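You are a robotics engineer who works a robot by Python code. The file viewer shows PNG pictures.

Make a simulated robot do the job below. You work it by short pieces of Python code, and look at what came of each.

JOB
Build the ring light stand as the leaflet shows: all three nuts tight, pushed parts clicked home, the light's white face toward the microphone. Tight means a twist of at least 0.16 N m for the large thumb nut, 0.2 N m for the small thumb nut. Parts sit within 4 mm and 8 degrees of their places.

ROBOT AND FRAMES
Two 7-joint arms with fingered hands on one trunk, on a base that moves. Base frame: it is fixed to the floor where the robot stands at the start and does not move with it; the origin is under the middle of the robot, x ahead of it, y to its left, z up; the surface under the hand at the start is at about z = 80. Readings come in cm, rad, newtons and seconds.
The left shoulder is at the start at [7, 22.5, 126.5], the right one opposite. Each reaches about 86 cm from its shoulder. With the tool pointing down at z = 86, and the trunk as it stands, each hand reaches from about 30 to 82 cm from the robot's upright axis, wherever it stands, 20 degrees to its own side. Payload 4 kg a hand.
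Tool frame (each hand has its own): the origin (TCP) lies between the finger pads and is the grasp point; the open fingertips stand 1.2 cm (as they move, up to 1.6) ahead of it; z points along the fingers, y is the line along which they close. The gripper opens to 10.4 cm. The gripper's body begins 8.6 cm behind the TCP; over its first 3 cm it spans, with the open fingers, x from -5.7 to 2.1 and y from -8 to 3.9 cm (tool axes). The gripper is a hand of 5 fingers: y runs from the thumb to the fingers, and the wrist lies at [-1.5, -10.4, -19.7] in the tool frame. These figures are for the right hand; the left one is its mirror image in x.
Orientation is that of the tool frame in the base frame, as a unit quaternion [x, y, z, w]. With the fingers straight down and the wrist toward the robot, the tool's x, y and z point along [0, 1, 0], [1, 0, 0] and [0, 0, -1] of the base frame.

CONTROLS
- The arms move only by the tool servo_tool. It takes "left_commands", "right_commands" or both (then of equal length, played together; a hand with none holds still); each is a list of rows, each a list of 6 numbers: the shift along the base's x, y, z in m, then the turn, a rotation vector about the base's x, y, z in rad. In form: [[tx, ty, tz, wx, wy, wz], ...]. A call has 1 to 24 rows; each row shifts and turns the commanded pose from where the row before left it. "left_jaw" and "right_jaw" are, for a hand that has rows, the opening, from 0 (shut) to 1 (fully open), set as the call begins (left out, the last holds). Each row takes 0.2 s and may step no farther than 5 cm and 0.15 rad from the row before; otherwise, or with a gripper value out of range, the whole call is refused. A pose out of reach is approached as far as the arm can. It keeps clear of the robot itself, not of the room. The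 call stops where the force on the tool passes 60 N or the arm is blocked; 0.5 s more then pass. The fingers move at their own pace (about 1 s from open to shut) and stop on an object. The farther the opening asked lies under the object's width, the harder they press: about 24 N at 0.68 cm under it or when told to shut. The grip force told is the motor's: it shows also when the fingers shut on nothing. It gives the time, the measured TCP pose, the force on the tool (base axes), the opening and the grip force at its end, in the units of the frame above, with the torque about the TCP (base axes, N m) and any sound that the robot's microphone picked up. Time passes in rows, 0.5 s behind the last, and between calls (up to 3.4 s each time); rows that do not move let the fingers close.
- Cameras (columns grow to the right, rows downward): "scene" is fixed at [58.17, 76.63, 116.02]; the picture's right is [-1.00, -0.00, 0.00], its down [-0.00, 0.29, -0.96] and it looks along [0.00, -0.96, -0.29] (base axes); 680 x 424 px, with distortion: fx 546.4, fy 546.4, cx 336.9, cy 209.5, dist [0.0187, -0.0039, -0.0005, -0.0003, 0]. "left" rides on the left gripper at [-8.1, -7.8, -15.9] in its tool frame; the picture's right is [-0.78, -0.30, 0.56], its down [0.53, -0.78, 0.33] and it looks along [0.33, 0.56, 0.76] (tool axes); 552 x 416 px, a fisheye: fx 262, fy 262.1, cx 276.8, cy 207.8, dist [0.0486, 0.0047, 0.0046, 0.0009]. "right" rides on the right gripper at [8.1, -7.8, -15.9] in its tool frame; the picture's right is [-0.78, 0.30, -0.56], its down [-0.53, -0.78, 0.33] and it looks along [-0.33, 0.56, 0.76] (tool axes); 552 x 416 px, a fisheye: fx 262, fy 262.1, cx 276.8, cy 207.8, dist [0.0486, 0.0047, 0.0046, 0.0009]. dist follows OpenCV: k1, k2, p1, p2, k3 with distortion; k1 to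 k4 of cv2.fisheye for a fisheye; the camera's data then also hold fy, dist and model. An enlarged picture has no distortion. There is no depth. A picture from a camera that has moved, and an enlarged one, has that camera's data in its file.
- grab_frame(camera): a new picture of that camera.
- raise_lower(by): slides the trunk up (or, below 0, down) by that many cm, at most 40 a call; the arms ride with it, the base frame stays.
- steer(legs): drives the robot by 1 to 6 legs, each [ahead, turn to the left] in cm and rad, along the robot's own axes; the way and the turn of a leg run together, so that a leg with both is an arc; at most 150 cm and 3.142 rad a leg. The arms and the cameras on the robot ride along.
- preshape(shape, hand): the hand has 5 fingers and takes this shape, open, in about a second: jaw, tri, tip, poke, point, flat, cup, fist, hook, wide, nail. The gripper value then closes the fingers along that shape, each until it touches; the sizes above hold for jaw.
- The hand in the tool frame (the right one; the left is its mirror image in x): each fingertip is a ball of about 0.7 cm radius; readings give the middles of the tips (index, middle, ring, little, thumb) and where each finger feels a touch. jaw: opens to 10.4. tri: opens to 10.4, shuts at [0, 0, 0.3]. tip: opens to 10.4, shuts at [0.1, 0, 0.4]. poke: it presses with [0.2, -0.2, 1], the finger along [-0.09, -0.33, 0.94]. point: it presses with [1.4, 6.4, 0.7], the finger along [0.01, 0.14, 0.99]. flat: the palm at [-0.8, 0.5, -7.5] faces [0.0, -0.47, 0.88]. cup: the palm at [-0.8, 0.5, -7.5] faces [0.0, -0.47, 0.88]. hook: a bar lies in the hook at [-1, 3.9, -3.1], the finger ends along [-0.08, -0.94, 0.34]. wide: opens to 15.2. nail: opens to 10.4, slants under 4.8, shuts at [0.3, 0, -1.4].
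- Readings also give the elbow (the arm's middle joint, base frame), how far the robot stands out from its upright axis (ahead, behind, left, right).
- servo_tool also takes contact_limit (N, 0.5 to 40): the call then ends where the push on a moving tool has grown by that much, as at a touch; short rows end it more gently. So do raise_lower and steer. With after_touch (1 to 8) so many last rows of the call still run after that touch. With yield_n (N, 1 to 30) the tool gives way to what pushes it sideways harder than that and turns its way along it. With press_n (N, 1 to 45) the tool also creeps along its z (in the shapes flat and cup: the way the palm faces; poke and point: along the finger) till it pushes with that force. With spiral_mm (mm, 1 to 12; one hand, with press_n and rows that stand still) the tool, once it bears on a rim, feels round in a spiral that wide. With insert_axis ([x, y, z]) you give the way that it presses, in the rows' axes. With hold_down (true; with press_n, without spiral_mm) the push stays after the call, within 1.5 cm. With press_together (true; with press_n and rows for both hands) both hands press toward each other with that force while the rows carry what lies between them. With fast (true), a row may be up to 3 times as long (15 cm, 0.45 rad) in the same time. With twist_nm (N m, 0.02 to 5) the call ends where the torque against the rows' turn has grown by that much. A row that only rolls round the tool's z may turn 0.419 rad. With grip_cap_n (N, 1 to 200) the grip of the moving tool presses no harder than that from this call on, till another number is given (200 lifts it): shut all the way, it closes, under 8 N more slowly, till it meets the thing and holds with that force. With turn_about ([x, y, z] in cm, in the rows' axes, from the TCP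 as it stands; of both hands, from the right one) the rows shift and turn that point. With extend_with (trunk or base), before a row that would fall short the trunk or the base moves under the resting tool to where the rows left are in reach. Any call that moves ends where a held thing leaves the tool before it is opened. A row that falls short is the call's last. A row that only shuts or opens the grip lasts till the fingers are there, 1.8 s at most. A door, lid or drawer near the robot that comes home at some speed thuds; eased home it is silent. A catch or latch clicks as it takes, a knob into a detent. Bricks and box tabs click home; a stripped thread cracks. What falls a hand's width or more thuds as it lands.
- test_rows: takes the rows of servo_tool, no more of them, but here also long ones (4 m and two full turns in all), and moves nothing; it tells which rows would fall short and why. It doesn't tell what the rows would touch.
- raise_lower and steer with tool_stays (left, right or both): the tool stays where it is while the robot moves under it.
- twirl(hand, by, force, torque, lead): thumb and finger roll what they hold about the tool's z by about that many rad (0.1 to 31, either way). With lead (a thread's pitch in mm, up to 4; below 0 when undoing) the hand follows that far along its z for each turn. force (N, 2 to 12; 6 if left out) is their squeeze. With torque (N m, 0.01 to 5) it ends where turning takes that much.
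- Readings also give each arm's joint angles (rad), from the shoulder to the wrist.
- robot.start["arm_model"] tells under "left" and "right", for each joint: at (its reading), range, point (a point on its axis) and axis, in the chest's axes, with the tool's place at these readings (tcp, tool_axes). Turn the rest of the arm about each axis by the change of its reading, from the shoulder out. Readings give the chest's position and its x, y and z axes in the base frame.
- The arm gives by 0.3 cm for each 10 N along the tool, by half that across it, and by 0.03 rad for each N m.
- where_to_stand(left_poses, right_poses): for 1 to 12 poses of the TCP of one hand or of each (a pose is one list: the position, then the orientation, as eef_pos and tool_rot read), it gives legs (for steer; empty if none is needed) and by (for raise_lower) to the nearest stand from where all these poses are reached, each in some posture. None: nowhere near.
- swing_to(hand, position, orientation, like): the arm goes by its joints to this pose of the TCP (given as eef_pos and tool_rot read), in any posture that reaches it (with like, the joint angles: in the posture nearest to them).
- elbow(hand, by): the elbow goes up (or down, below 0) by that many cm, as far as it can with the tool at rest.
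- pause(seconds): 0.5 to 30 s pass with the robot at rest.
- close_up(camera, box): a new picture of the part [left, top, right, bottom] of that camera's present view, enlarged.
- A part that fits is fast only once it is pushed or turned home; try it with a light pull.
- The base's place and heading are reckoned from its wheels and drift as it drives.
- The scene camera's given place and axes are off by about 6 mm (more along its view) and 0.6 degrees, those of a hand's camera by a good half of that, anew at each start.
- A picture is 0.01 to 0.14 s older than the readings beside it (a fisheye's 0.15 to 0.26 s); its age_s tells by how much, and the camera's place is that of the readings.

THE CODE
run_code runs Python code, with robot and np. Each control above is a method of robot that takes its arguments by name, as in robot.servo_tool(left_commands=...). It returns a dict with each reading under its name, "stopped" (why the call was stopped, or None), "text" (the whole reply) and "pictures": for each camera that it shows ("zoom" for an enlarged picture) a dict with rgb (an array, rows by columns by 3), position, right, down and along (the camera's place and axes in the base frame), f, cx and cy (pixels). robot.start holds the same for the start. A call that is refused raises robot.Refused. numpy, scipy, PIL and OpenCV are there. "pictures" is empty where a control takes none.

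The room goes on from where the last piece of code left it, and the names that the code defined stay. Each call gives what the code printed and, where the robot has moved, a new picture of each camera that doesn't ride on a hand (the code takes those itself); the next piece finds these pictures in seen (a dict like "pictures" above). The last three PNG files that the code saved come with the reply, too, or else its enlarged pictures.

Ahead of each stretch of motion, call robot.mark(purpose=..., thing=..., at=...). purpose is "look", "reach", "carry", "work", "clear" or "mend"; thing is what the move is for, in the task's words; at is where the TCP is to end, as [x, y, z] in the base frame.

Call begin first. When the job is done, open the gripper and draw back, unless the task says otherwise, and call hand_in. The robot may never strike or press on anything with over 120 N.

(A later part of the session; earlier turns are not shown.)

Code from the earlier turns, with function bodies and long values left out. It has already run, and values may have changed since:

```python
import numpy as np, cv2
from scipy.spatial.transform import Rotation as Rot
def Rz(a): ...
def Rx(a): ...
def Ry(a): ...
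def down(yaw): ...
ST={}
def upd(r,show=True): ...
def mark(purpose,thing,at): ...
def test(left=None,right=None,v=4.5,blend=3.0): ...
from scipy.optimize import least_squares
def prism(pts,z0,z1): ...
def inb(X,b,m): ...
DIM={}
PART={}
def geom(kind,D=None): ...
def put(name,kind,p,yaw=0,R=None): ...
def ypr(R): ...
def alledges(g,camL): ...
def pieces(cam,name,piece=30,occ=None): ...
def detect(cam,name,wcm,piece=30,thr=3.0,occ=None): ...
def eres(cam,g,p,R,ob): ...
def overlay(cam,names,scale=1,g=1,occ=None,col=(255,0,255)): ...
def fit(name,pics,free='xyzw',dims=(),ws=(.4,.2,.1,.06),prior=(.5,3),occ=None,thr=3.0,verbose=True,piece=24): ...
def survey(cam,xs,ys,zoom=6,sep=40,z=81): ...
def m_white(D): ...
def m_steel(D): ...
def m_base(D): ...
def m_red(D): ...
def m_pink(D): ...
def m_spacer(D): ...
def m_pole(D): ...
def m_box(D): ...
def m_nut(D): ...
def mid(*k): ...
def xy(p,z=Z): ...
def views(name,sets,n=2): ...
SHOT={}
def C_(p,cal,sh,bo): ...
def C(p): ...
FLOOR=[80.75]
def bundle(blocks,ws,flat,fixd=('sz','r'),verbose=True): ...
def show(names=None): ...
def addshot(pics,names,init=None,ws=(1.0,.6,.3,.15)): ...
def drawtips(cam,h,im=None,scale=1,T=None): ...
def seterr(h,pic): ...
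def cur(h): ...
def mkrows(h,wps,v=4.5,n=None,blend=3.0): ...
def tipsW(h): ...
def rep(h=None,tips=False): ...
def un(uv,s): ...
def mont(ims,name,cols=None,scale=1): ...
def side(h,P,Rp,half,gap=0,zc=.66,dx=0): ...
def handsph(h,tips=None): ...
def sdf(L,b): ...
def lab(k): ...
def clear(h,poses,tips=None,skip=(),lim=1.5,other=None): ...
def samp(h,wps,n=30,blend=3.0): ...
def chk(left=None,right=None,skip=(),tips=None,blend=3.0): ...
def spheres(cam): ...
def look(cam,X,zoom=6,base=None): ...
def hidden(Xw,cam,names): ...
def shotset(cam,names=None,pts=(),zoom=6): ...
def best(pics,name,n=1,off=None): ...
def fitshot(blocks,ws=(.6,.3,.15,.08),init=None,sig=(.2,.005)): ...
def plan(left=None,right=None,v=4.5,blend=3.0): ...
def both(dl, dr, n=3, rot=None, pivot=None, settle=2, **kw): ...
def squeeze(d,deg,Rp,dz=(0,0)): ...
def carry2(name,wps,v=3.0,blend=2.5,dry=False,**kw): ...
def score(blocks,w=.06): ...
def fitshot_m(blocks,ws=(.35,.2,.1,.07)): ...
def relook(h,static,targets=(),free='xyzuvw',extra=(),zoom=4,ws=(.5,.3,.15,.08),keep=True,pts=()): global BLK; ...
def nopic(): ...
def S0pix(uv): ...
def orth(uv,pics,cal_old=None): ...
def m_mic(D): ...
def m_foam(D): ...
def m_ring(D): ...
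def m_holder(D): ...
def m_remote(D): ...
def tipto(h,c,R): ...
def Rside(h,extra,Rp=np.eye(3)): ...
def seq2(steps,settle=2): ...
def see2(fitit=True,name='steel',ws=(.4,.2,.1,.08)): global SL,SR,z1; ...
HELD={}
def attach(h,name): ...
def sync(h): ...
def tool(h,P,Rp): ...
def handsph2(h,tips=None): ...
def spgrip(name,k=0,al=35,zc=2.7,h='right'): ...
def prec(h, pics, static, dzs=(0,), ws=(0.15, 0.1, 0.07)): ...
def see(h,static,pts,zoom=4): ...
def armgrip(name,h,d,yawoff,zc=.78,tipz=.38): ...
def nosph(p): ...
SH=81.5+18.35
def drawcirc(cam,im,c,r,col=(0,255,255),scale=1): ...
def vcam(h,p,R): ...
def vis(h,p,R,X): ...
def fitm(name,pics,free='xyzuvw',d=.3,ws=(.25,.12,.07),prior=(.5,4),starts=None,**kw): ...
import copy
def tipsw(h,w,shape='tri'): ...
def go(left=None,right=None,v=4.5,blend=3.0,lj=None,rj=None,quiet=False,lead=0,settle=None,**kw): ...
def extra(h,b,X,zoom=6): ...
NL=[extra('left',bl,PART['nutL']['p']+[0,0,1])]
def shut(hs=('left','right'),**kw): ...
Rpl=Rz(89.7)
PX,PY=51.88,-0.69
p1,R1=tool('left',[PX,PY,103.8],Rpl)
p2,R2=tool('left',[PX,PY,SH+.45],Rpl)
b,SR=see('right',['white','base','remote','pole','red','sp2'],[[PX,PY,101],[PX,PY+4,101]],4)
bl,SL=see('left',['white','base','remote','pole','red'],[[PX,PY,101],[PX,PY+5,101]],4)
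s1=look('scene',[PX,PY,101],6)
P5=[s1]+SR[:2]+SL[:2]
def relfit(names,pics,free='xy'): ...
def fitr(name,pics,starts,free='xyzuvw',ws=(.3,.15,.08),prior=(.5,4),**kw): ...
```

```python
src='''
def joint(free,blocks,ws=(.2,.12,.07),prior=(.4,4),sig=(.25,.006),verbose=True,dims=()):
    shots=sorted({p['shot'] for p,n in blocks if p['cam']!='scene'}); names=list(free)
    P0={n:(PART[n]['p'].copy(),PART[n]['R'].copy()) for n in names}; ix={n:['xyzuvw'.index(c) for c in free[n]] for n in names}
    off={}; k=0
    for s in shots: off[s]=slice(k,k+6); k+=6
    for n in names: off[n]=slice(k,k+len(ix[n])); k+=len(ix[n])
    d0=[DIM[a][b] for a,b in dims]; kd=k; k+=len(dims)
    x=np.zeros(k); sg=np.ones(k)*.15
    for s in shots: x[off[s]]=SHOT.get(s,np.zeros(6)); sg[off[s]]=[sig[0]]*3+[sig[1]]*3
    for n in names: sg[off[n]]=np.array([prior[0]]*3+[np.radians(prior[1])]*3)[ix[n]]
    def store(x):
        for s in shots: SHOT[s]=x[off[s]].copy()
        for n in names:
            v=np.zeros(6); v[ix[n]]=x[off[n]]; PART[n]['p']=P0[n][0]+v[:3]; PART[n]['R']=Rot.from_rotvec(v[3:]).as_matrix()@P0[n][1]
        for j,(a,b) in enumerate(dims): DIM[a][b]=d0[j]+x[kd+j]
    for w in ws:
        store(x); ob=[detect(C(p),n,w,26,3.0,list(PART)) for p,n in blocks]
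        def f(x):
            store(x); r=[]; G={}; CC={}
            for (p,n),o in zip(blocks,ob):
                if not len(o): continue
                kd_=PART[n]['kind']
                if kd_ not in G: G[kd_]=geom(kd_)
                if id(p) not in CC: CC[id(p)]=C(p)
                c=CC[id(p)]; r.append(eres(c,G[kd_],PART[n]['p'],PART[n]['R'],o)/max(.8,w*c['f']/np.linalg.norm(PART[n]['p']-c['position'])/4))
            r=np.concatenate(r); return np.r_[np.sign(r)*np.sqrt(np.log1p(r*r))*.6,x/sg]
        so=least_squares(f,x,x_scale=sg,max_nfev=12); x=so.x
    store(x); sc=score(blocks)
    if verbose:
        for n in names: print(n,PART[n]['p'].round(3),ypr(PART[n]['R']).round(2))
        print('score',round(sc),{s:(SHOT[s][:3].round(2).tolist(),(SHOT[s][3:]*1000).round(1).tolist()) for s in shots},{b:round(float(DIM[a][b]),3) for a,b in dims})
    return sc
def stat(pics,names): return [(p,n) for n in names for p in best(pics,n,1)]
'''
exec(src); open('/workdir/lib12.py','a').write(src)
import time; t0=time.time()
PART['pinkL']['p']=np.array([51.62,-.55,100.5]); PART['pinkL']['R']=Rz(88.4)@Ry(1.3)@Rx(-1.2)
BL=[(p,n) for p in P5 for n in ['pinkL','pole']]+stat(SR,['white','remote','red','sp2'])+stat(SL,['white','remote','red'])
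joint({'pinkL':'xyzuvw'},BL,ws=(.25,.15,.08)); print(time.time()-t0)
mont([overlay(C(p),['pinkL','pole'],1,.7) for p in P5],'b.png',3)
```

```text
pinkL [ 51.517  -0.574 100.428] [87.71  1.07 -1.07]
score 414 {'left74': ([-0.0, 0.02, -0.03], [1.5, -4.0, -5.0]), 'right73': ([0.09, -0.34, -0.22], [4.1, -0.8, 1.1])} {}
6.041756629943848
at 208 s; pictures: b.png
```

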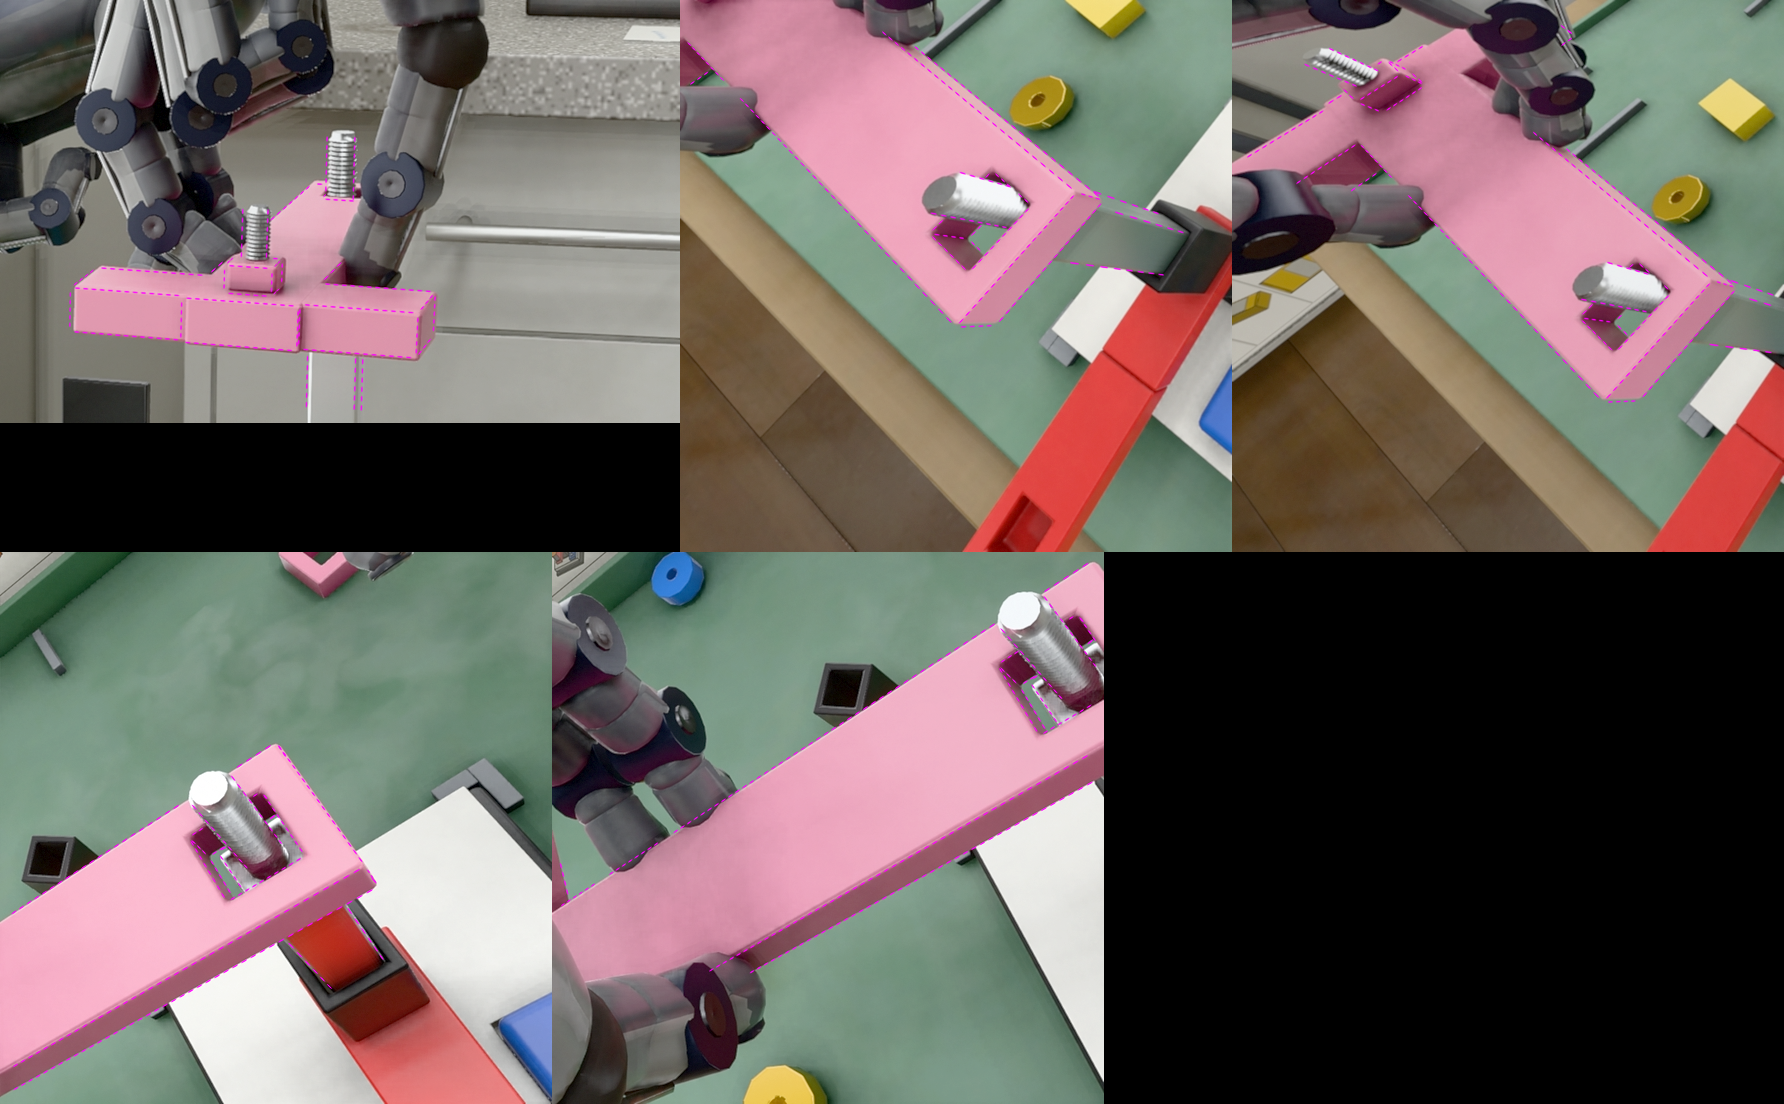

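```python
print(ST['left']['tips'])
attach('left','pinkL')
p1,R1=tool('left',[PX,PY,100.25],Rpl); p2,R2=tool('left',[PX,PY,98.6],Rpl)
go([(p1,R1),(p2,R2)],None,v=.45,blend=.05,contact_limit=3)
sync('left'); show(['pinkL']); print(ST['left']['tips'])
def meas_arm(name,z,zoom=4):
    global SR,SL,P5,s1
    y=PART[name]['p'][1]+4*PART[name]['R'][1,0]
    b,SR=shotset('right',['white','remote','red'],pts=[[PX,PY,z],[PX,y,z]],zoom=zoom)
    bl,SL=shotset('left',['white','remote','red'],pts=[[PX,PY,z],[PX,y,z]],zoom=zoom)
    s1=look('scene',[PX,PY,z],6); P5=[s1]+SR[:2]+SL[:2]
    return [(p,n) for p in P5 for n in [name,'pole']]+stat(SR,['white','remote','red'])+stat(SL,['white','remote','red'])
oldR,oldL=SHOT[SR[0]['shot']].copy(),SHOT[SL[0]['shot']].copy()
BL=meas_arm('pinkL',100.3); SHOT[SR[0]['shot']]=oldR; SHOT[SL[0]['shot']]=oldL
joint({'pinkL':'xyzuvw'},BL,ws=(.35,.2,.12,.07))
mont([overlay(C(p),['pinkL','pole'],1,.7) for p in P5],'b.png',3)
```

```text
[[-0.93  1.64  0.32]
 [ 0.88  1.72  0.4 ]
 [ 2.45 -0.38 -6.6 ]
 [ 3.62 -0.51 -7.05]
 [ 0.11 -2.05  0.31]]
left p [52.16  7.29 99.99] ypr [1.  0.6 1.6] F [-0.7 -0.1 -0.4] M [-0.02 -0.03 -0.01] w 1.91 g 23.9 q [ 1.65  0.51 -1.98  2.24  0.76 -1.44  1.9 ] el [ 45.  37. 130.]
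   t: 210.3 | left_mean force: [-0.23, 0.28, -0.63] | left_touch: [[-0.91, 1.2, 0.33], [0.9, 1.3, 0.38], -, -, [-0.05, -1.59, 0.29]] | right_mean force: [0.17, 0.1, -0.28] | left joints allow a turn about the tool's z of: [1.047, -1.396] | chest position: [7.78, -1.95, 128.53]
pinkL [51.88 -0.72 98.62] [89.6  0.1 -0.2]
[[-1.    1.62  0.29]
 [ 0.88  1.72  0.4 ]
 [ 2.45 -0.38 -6.6 ]
 [ 3.62 -0.51 -7.05]
 [ 0.07 -1.93  0.28]]
pinkL [51.909 -0.713 98.719] [90.02  0.68 -0.13]
score 511 {'left76': ([0.08, -0.1, -0.06], [2.4, -1.5, -3.6]), 'right75': ([0.07, -0.25, -0.07], [-4.8, -1.0, -1.8])} {}
at 210 s; pictures: scene, b.png
```

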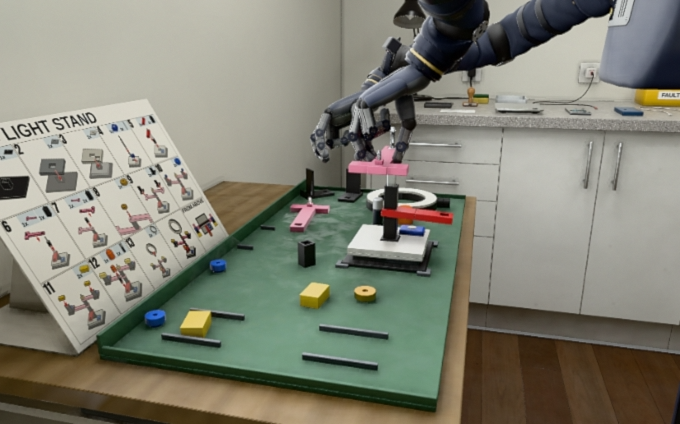

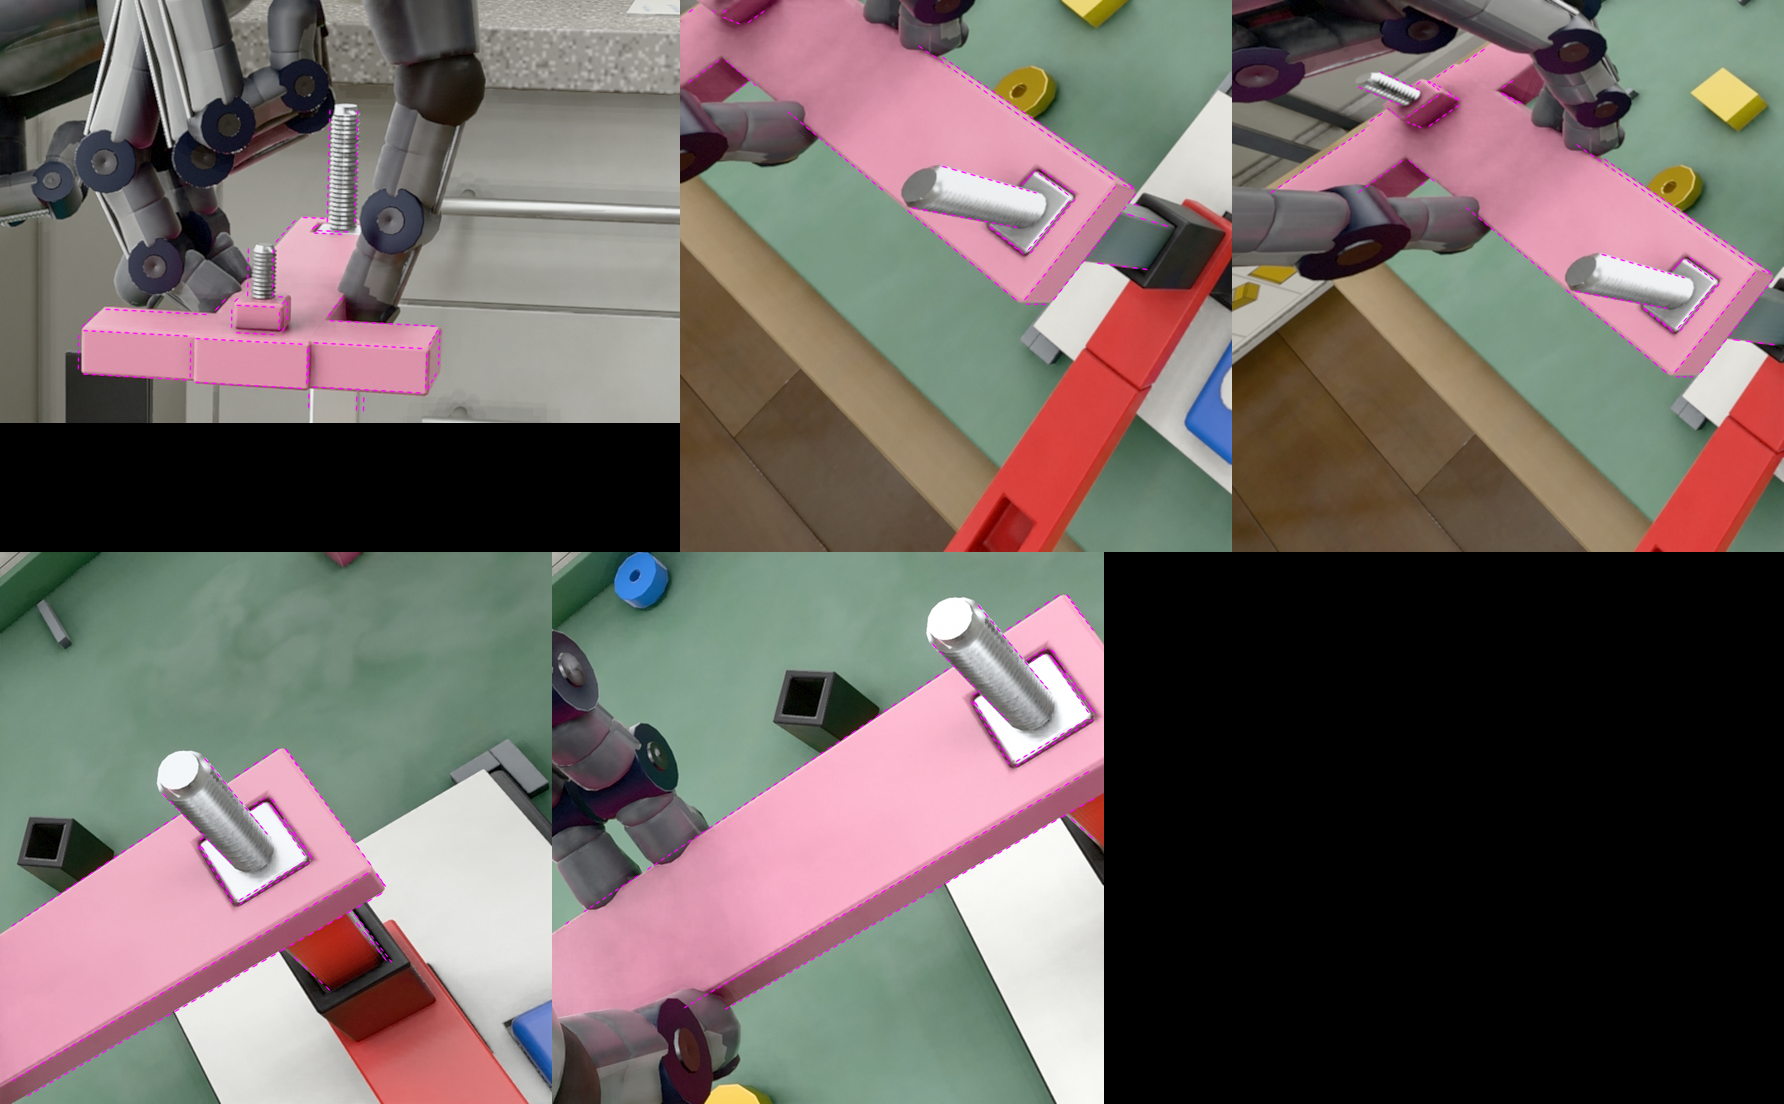

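```python
attach('left','pinkL'); pl,Rl=cur('left')
wl=[(pl+[0,0,93.42-PART['pinkL']['p'][2]],Rl)]
chk(wl,None,skip=['pinkL'])
go(wl,None,v=1.0,contact_limit=3.5)
sync('left'); show(['pinkL'])
oldR,oldL=SHOT[SR[0]['shot']].copy(),SHOT[SL[0]['shot']].copy()
BL=meas_arm('pinkL',PART['pinkL']['p'][2]+1); SHOT[SR[0]['shot']]=oldR; SHOT[SL[0]['shot']]=oldL
joint({'pinkL':'xyzuvw'},BL,ws=(.35,.2,.12,.07))
mont([overlay(C(p),['pinkL','pole','sp2'],1,.7) for p in P5],'b.png',3)
```

```text
clear left {'sp2': (0.09, 'held', 29), 'pole': (0.03, 'held', 0)}
left p [52.04  7.39 99.56] ypr [0.8 0.6 1.5] F [0.3 0.7 0.5] M [-0.08  0.02 -0.05] w 1.91 g 24.4 q [ 1.64  0.51 -1.98  2.23  0.75 -1.44  1.9 ] el [ 45.  37. 130.]
   t: 211.5 | left_touch: [[-1.01, 1.25, 0.3], [0.84, 1.22, 0.47], -, -, [-0.11, -1.61, 0.24]] | left joints allow a turn about the tool's z of: [1.222, -1.396] | chest position: [7.75, -1.92, 128.53] | stopped in row 3 (left hand): the force on the tool changed by as much as was asked; the commanded pose now lies on the row's line, as far along as the tool got
pinkL [51.77 -0.62 98.31] [89.9  0.8 -0.2]
pinkL [51.916 -0.721 98.559] [90.44  2.9  -0.48]
score 523 {'left78': ([0.06, -0.02, -0.17], [2.3, -0.3, -2.7]), 'right77': ([0.1, -0.31, -0.08], [-3.5, -1.1, -1.8])} {}
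at 211 s; pictures: scene, b.png
```

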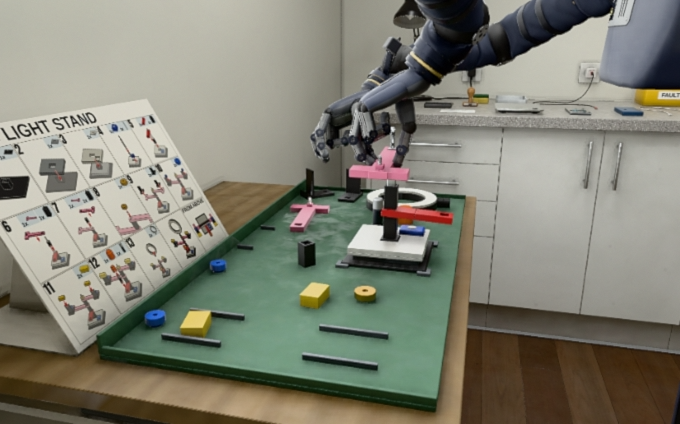

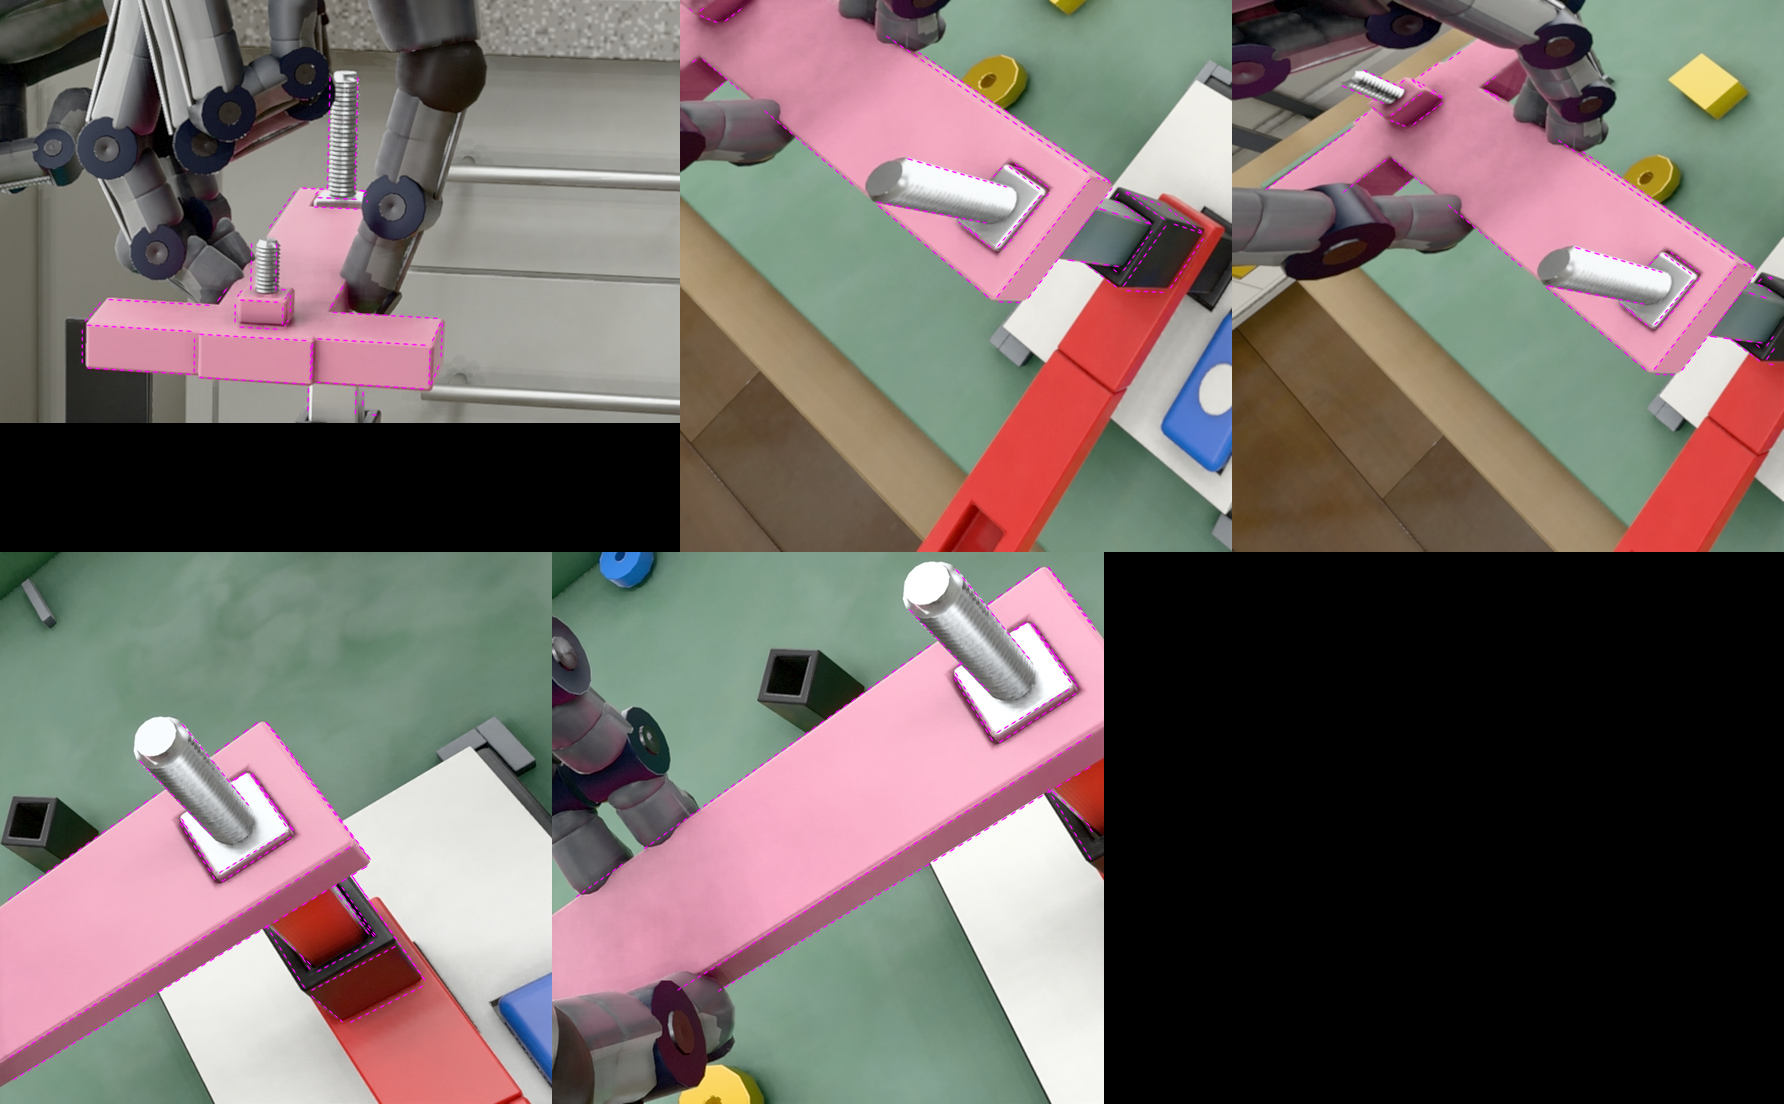

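```python
sN=look('scene',PART['nutL']['p']+[0,0,1],6); sN['occ']=list(PART)
n1=extra('right',SR[0],PART['nutL']['p']+[0,0,1],6)
PN=NL+[sN]
print([p['cam'] for p in PN])
res=[]
for yaw in (0,10,20):
    PART['nutL']['p']=np.array([52.8,17.15,FLOOR[0]]); PART['nutL']['R']=Rz(yaw); DIM['nutL'].update(r=1.6,z0=.4,t=1.5,h=.42)
    fit('nutL',PN,'xyw',dims=('r','z0','t','h'),ws=(.3,.2,.1,.06),prior=(.5,10),piece=14); res.append((score([(p,'nutL') for p in PN]),copy.deepcopy(PART['nutL']),dict(DIM['nutL'])))
res.sort(key=lambda r:-r[0]); PART['nutL']=res[0][1]; DIM['nutL'].update(res[0][2]); print([round(r[0]) for r in res])
mont([overlay(C(p),['nutL'],1,.7) for p in PN],'b.png',3)
```

```text
['left', 'right', 'scene']
nutL [52.526 17.203 80.831] ypr [-4.37  0.    0.  ] {'r': 1.594, 'z0': 0.365, 't': 1.368, 'h': 0.443} n [56, 48, 33] med [0.6, 0.25, 1.25] sd [0.005 0.005 0.021 0.004 0.009 0.005 0.011]
nutL [52.529 17.205 80.831] ypr [15.22  0.    0.  ] {'r': 1.604, 'z0': 0.373, 't': 1.363, 'h': 0.461} n [57, 51, 32] med [0.83, 0.41, 1.28] sd [0.004 0.005 0.021 0.004 0.011 0.005 0.013]
nutL [52.527 17.203 80.831] ypr [25.47  0.    0.  ] {'r': 1.594, 'z0': 0.366, 't': 1.367, 'h': 0.458} n [58, 49, 34] med [0.65, 0.25, 1.26] sd [0.005 0.005 0.021 0.004 0.009 0.005 0.012]
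[45, 44, 43]
at 211 s; pictures: b.png
```

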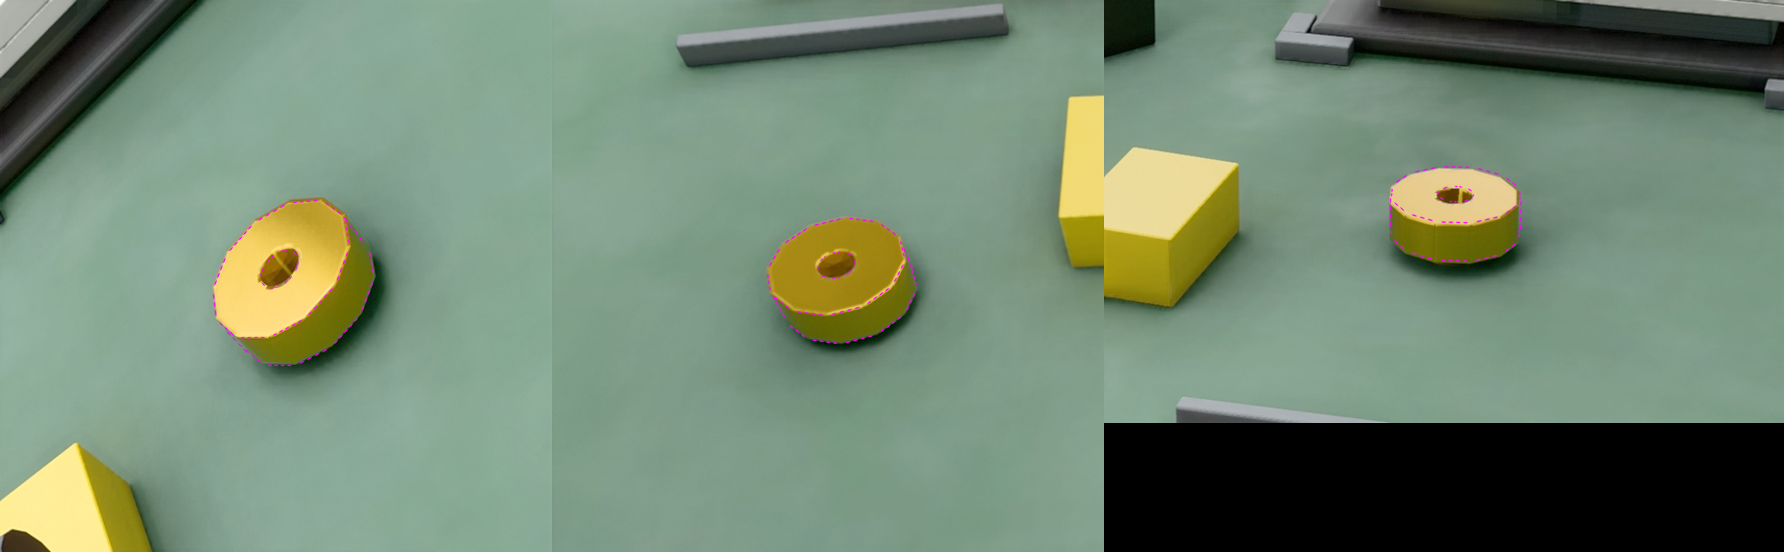

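```python
HELD.pop('left',None)
PART['pinkL']['p']=np.array([PX,PY,98.55]); PART['pinkL']['R']=Rz(90)@Ry(4)
pl,Rl=cur('left'); pr,Rr=cur('right')
pS,RS=spgrip('sp1',1,zc=2.8); preS=pS+[0,0,3.4]
def tipt(h,w):
    t=np.array([[0.0,w/2+.7,0.4],[-1.0,-.5,-6.0],[-2.52,-0.65,-5.9],[-3.66,-0.86,-6.5],[0.0,-w/2-.75,0.3]]); return t*[1 if h=='right' else -1,1,1]
for yaw in (-19.4,-49.4):
    RN=down(yaw); pN=PART['nutL']['p']+[0,0,.87+.38]; preN=pN+[0,0,3.5]
    wl=[(pl+[0,0,2.5],Rl),(pl+[0,4,5.5],None),(np.array([52.5,22,103.5]),down(yaw/2)),(np.array([52.5,23,92]),RN),(preN,RN)]
    wr=[(preS,RS)]
    clear('left',samp('left',wl,50),tipsw('left',4.6),other=samp('right',wr,50)); clear('left',[(preN,RN)],tipt('left',10.4),other=[(preS,RS)]); clear('left',[(pN,RN)],tipt('left',4.6),other=[(pS,RS)])
    test(wl,wr)
clear('right',samp('right',wr+[(pS,RS)]),tipsw('right',3.6))
```

```text
clear left {'pinkL': (0.76, 'thumb8', 0)}
clear left {}
clear left {'nutL': (0.75, 'thumb8', 0), 'floor': (0.15, 'index8', 0)}
13 rows: every row is in reach
left fingertips at the last pose, as now bent (base frame): [[55.8, 2.8, 85.0], [56.9, 4.3, 84.9], [55.9, 6.8, 91.9], [56.5, 7.9, 92.3], [53.2, 5.5, 85.0]]
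right fingertips at the last pose, as now bent (base frame): [[66.3, -5.8, 87.7], [67.2, -6.8, 86.7], [67.1, -12.9, 90.6], [67.7, -14.0, 90.4], [62.0, -9.9, 87.2]]
clear left {'pinkL': (0.76, 'thumb8', 0)}
clear left {}
clear left {'nutL': (0.75, 'thumb8', 0), 'floor': (0.15, 'index8', 0)}
14 rows: every row is in reach
left fingertips at the last pose, as now bent (base frame): [[54.8, 2.6, 85.0], [56.5, 3.4, 84.9], [56.9, 6.0, 91.9], [57.9, 6.7, 92.3], [53.9, 6.2, 85.0]]
right fingertips at the last pose, as now bent (base frame): [[66.3, -5.8, 87.7], [67.2, -6.8, 86.7], [67.1, -12.9, 90.6], [67.6, -14.0, 90.4], [62.0, -10.0, 87.3]]
clear right {'sp1': (0.68, 'index8', 29)}
at 211 s; pictures: scene
```

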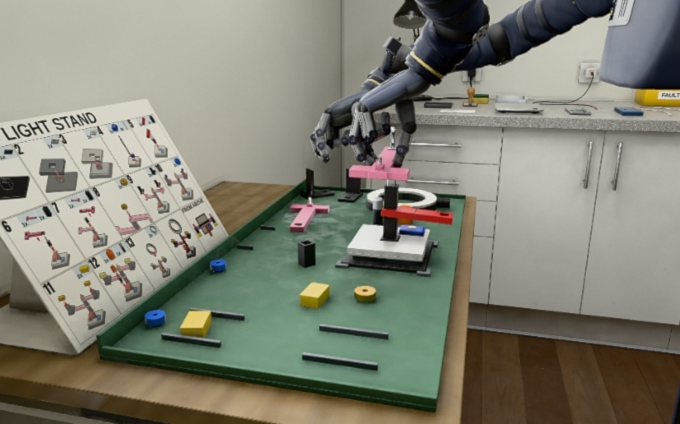

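```python
yaw=-19.4; RN=down(yaw)
wl=[(pl+[0,0,2.5],Rl),(pl+[0,4,5.5],None),(np.array([52.5,22,103.5]),down(yaw/2)),(np.array([52.5,23,92]),RN),(preN,RN)]
mark('reach','spacer and large thumb nut',preS)
go(wl,wr,lj=4.8/10.4,rj=3.6/10.4,lead=2,settle=0)
upd(robot.preshape(shape='tip',hand='left')); upd(robot.pause(seconds=.5)); rep('left',True)
b,SR=see('right',['white','base','sp1','remote','red'],[PART['sp1']['p']+[0,0,3]],4)
bl,SL=see('left',['nutL','y2','white','base','y1'],[PART['nutL']['p']+[0,0,1]],4)
mont([drawtips(C(SR[0]),'right',overlay(C(SR[0]),['sp1'],1,.7)),overlay(C(b),list(PART),1,.8),overlay(C(SL[0]),['nutL'],1,.7),drawtips(C(bl),'left',overlay(C(bl),list(PART),1,.8))],'b.png',4)
print(cur('right')[0]-preS, cur('left')[0]-preN)
```

```text
left p [52.53 16.95 85.54] ypr [-19.2   0.    0.1] F [ 0.2 -0.1 -0.5] M [0.   0.   0.03] w 4.84 g 0.1 q [ 1.32  0.88 -2.11  2.06  0.24 -0.84  1.51] el [ 36.  47. 122.]
right p [64.81  6.87 87.38] ypr [49.9  0.2 35.2] F [ 0.2 -0.5 -0.2] M [-0.01 -0.02 -0.02] w 3.54 g 0.0 q [ 1.    0.18 -1.29  0.87  1.87 -0.88 -0.39] el [ 43. -27. 111.]
   t: 215.8 | left_mean force: [0.24, -0.23, -0.23] | right_mean force: [0.3, 0.57, -0.3] | left joints allow a turn about the tool's z of: [0.698, -2.094] | right joints allow a turn about the tool's z of: [1.92, -0.349] | chest position: [7.83, -1.86, 128.35]
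left p [52.54 16.97 85.54] ypr [-19.2   0.    0.1] F [-0.   0.2 -0.4] M [-0.03  0.01  0.03] w 10.19 g 0.1 q [ 1.32  0.88 -2.11  2.06  0.24 -0.84  1.51] el [ 36.  47. 122.]
  tips [[-0.03, 5.75, 0.35], [0.91, -0.41, -4.62], [2.46, -0.68, -5.49], [3.68, -0.8, -6.29], [0.01, -5.93, 0.23]]
   t: 217.2 | left_mean force: [-0.13, -0.07, 0.11] | right_mean force: [0.05, -0.31, -0.04] | chest position: [7.85, -1.86, 128.35]
[18, 18, 15] err right [ 0.12 -0.17 -0.23] [-0.5 -0.5 -0.2]
[78, 77, 70, 57, 49] err left [ 0.17 -0.17 -0.04] [-0.8 -0.4 -2.3]
[ 0.015 -0.074 -0.038] [ 0.021 -0.393 -0.223]
at 217 s; pictures: scene, b.png
```

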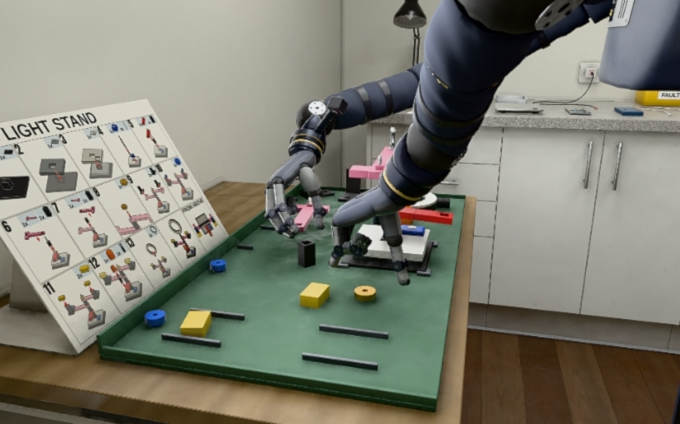

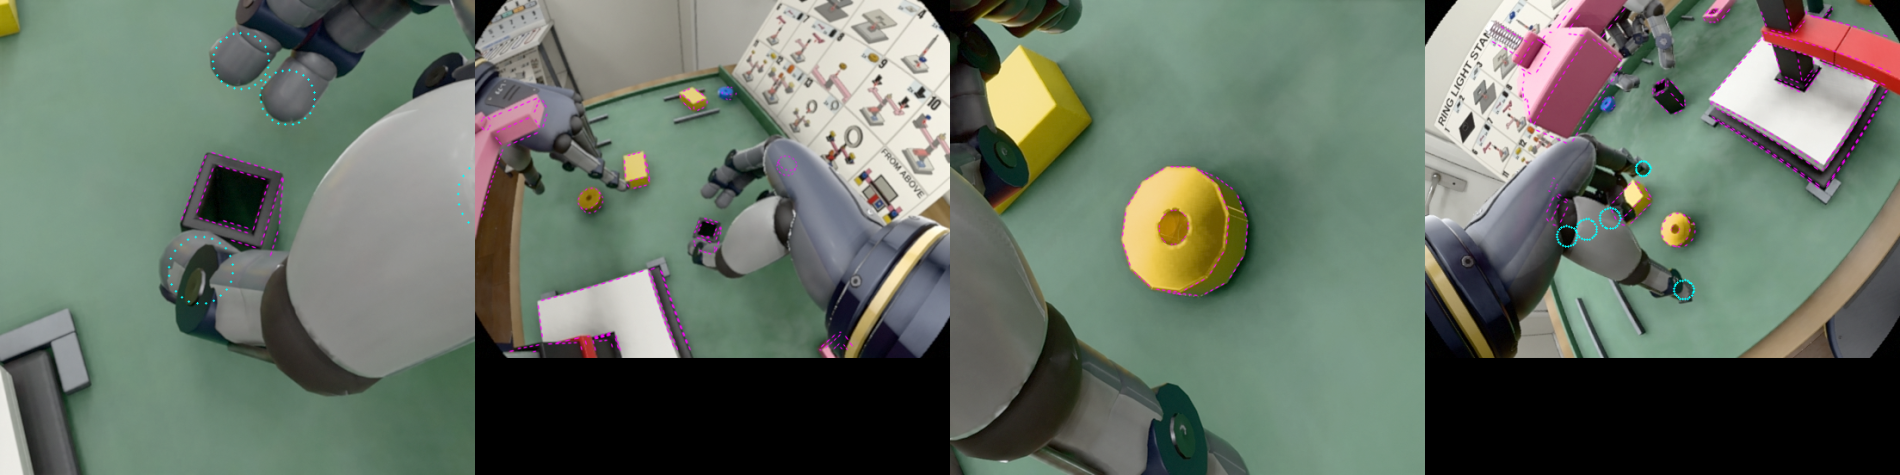

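```python
mark('reach','spacer and large thumb nut',pS)
go([(pN+[0,0,2.2],RN),(pN,RN)],[(pS,RS)],v=.9,blend=.5,lj=4.4/10.4,contact_limit=5)
b,SR=see('right',['white','base','sp1','remote','red'],[PART['sp1']['p']+[0,0,3]],4)
bl,SL=see('left',['nutL','y2','white','base','y1'],[PART['nutL']['p']+[0,0,1]],4)
s1=look('scene',PART['nutL']['p']+[0,0,1.5],6)
mont([drawtips(C(SR[0]),'right',overlay(C(SR[0]),['sp1'],1,.7)),drawtips(C(SL[0]),'left',overlay(C(SL[0]),['nutL'],1,.7)),drawtips(C(s1),'left',overlay(C(s1),['nutL'],1,.7))],'b.png',4)
print(cur('right')[0]-pS, cur('left')[0]-pN, (tipsW('left')-PART['nutL']['p'])@RN)
```

```text
left p [52.61 17.35 81.98] ypr [-19.1  -0.2   0.3] F [-0.1  1.  -0.5] M [0.01 0.   0.01] w 4.33 g 0.1 q [ 1.24  0.85 -2.11  1.97  0.16 -0.8   1.56] el [ 36.  47. 120.]
right p [64.78  7.   83.76] ypr [49.7 -0.2 35. ] F [-0.2  0.1 -0.5] M [ 0.03 -0.   -0.03] w 3.54 g 0.1 q [ 0.95  0.12 -1.25  0.72  1.89 -0.88 -0.52] el [ 43. -24. 110.]
   t: 219.8 | left_mean force: [0.21, -0.16, -0.09] | right_mean force: [-0.12, -0.13, 0.08] | left joints allow a turn about the tool's z of: [0.873, -2.094] | right joints allow a turn about the tool's z of: [1.745, -0.175] | chest position: [7.83, -2.0, 128.47]
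[25, 25, 23] err right [ 0.2 -0.2 -0.2] [-1.   0.  -1.3]
[70, 66, 53, 52, 50, 39, 36] err left [ 0.26 -0.04 -0.09] [-0.5  2.9 -4. ]
[ 0.04   0.166 -0.156] [ 0.167  0.279 -0.147] [[ 0.361  3.005 -0.754]
 [ 1.209 -0.35  -5.726]
 [ 2.664 -0.636 -6.702]
 [ 3.921 -0.831 -7.377]
 [ 0.368 -2.985 -0.822]]
at 220 s; pictures: scene, b.png
```

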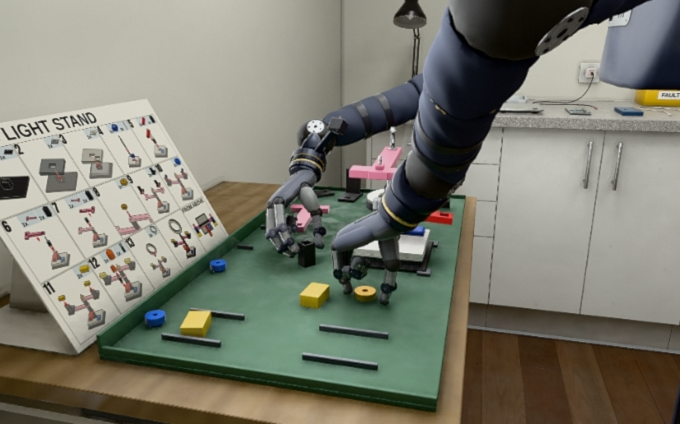

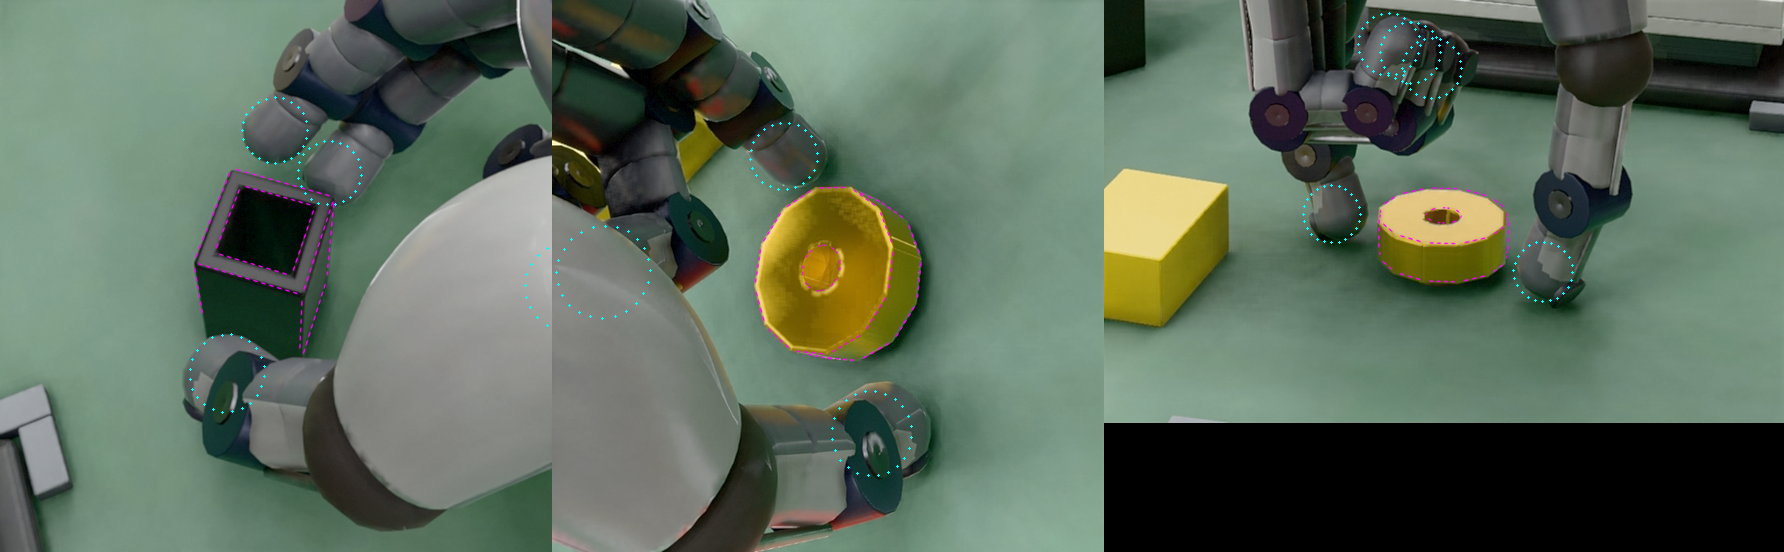

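```python
pl,Rl=cur('left')
go([(pl-Rl@[.27,0,0]+[0,0,.1],RN)],None,v=.5,settle=1,quiet=True)
shut()
b,SR=see('right',['white','base','remote','red','y2'],[PART['sp1']['p']+[0,0,3]],4)
bl,SL=see('left',['y2','white','base','y1'],[PART['nutL']['p']+[0,0,1]],4)
s1=look('scene',PART['nutL']['p']+[0,0,1.5],6); s2=look('scene',PART['sp1']['p']+[0,0,2],6)
joint({'nutL':'xyzuvw','sp1':'xyw'},[(SL[0],'nutL'),(s1,'nutL'),(SR[0],'sp1'),(s2,'sp1')]+stat(SL,['y2','white','base'])+stat(SR,['white','base','y2']))
seterr('left',bl); seterr('right',b)
mont([drawtips(C(SR[0]),'right',overlay(C(SR[0]),['sp1'],1,.7)),drawtips(C(SL[0]),'left',overlay(C(SL[0]),['nutL'],1,.7)),drawtips(C(s1),'left',overlay(C(s1),['nutL'],1,.7))],'b.png',4)
print((tipsW('left')-PART['nutL']['p'])@RN)
```

```text
left p [52.64 17.23 82.05] ypr [-19.6   0.4  -0.1] F [ 1.3 -0.3  0.3] M [0.01 0.02 0.02] w 2.48 g 24.2 q [ 1.24  0.86 -2.11  1.98  0.16 -0.79  1.56] el [ 36.  47. 120.]
  tips [[-0.13, 1.88, 0.39], [0.94, -0.37, -5.23], [2.5, -0.65, -5.98], [3.63, -0.81, -6.59], [0.05, -1.93, 0.31]]
   t: 222.1 | left_mean force: [0.03, 0.08, 0.3] | left_touch: [[-0.02, 1.5, 0.28], -, -, -, [0.02, -1.45, 0.31]] | right_mean force: [0.03, -0.04, -0.05] | right_touch: [[0.91, 0.98, 0.37], [-0.94, 0.91, 0.42], -, -, [0.03, -1.22, 0.41]] | left joints allow a turn about the tool's z of: [0.873, -2.094] | right joints allow a turn about the tool's z of: [1.745, -0.175] | chest position: [7.84, -2.01, 128.47]
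right p [64.88  6.96 83.78] ypr [49.8 -0.3 34.9] F [0.2 0.  0.6] M [ 0.01 -0.04  0.01] w 1.51 g 23.6 q [ 0.95  0.12 -1.25  0.72  1.89 -0.88 -0.52] el [ 43. -24. 110.]
  tips [[0.97, 1.5, 0.41], [-0.9, 1.43, 0.43], [-2.49, -0.68, -6.06], [-3.62, -0.65, -6.57], [-0.07, -1.71, 0.33]]
   t: 222.1 | left_mean force: [0.03, 0.08, 0.3] | left_touch: [[-0.02, 1.5, 0.28], -, -, -, [0.02, -1.45, 0.31]] | right_mean force: [0.03, -0.04, -0.05] | right_touch: [[0.91, 0.98, 0.37], [-0.94, 0.91, 0.42], -, -, [0.03, -1.22, 0.41]] | left joints allow a turn about the tool's z of: [0.873, -2.094] | right joints allow a turn about the tool's z of: [1.745, -0.175] | chest position: [7.84, -2.01, 128.47]
[21, 21, 21] err right [ 0.24 -0.17 -0.23] [-1.5 -1.1 -0.8]
[49, 49, 37] err left [ 0.16 -0.14 -0.25] [-0.3 -2.2  0.4]
nutL [52.551 17.078 80.743] [21.62  1.24 -0.37]
sp1 [64.602  6.835 80.831] [-42.12   0.    -0.  ]
score 134 {'left84': ([0.11, -0.13, -0.28], [0.7, -5.5, -1.5]), 'right83': ([0.16, -0.23, -0.21], [-0.1, -0.4, -4.1])} {}
err left [ 0.2  -0.14 -0.22] [ 0.7 -5.5 -1.5]
err right [ 0.2  -0.25 -0.2 ] [-0.1 -0.4 -4.1]
[[-0.068  1.893 -0.792]
 [ 0.99  -0.358 -6.414]
 [ 2.548 -0.637 -7.168]
 [ 3.676 -0.796 -7.78 ]
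 [ 0.116 -1.916 -0.87 ]]
at 222 s; pictures: scene, b.png
```

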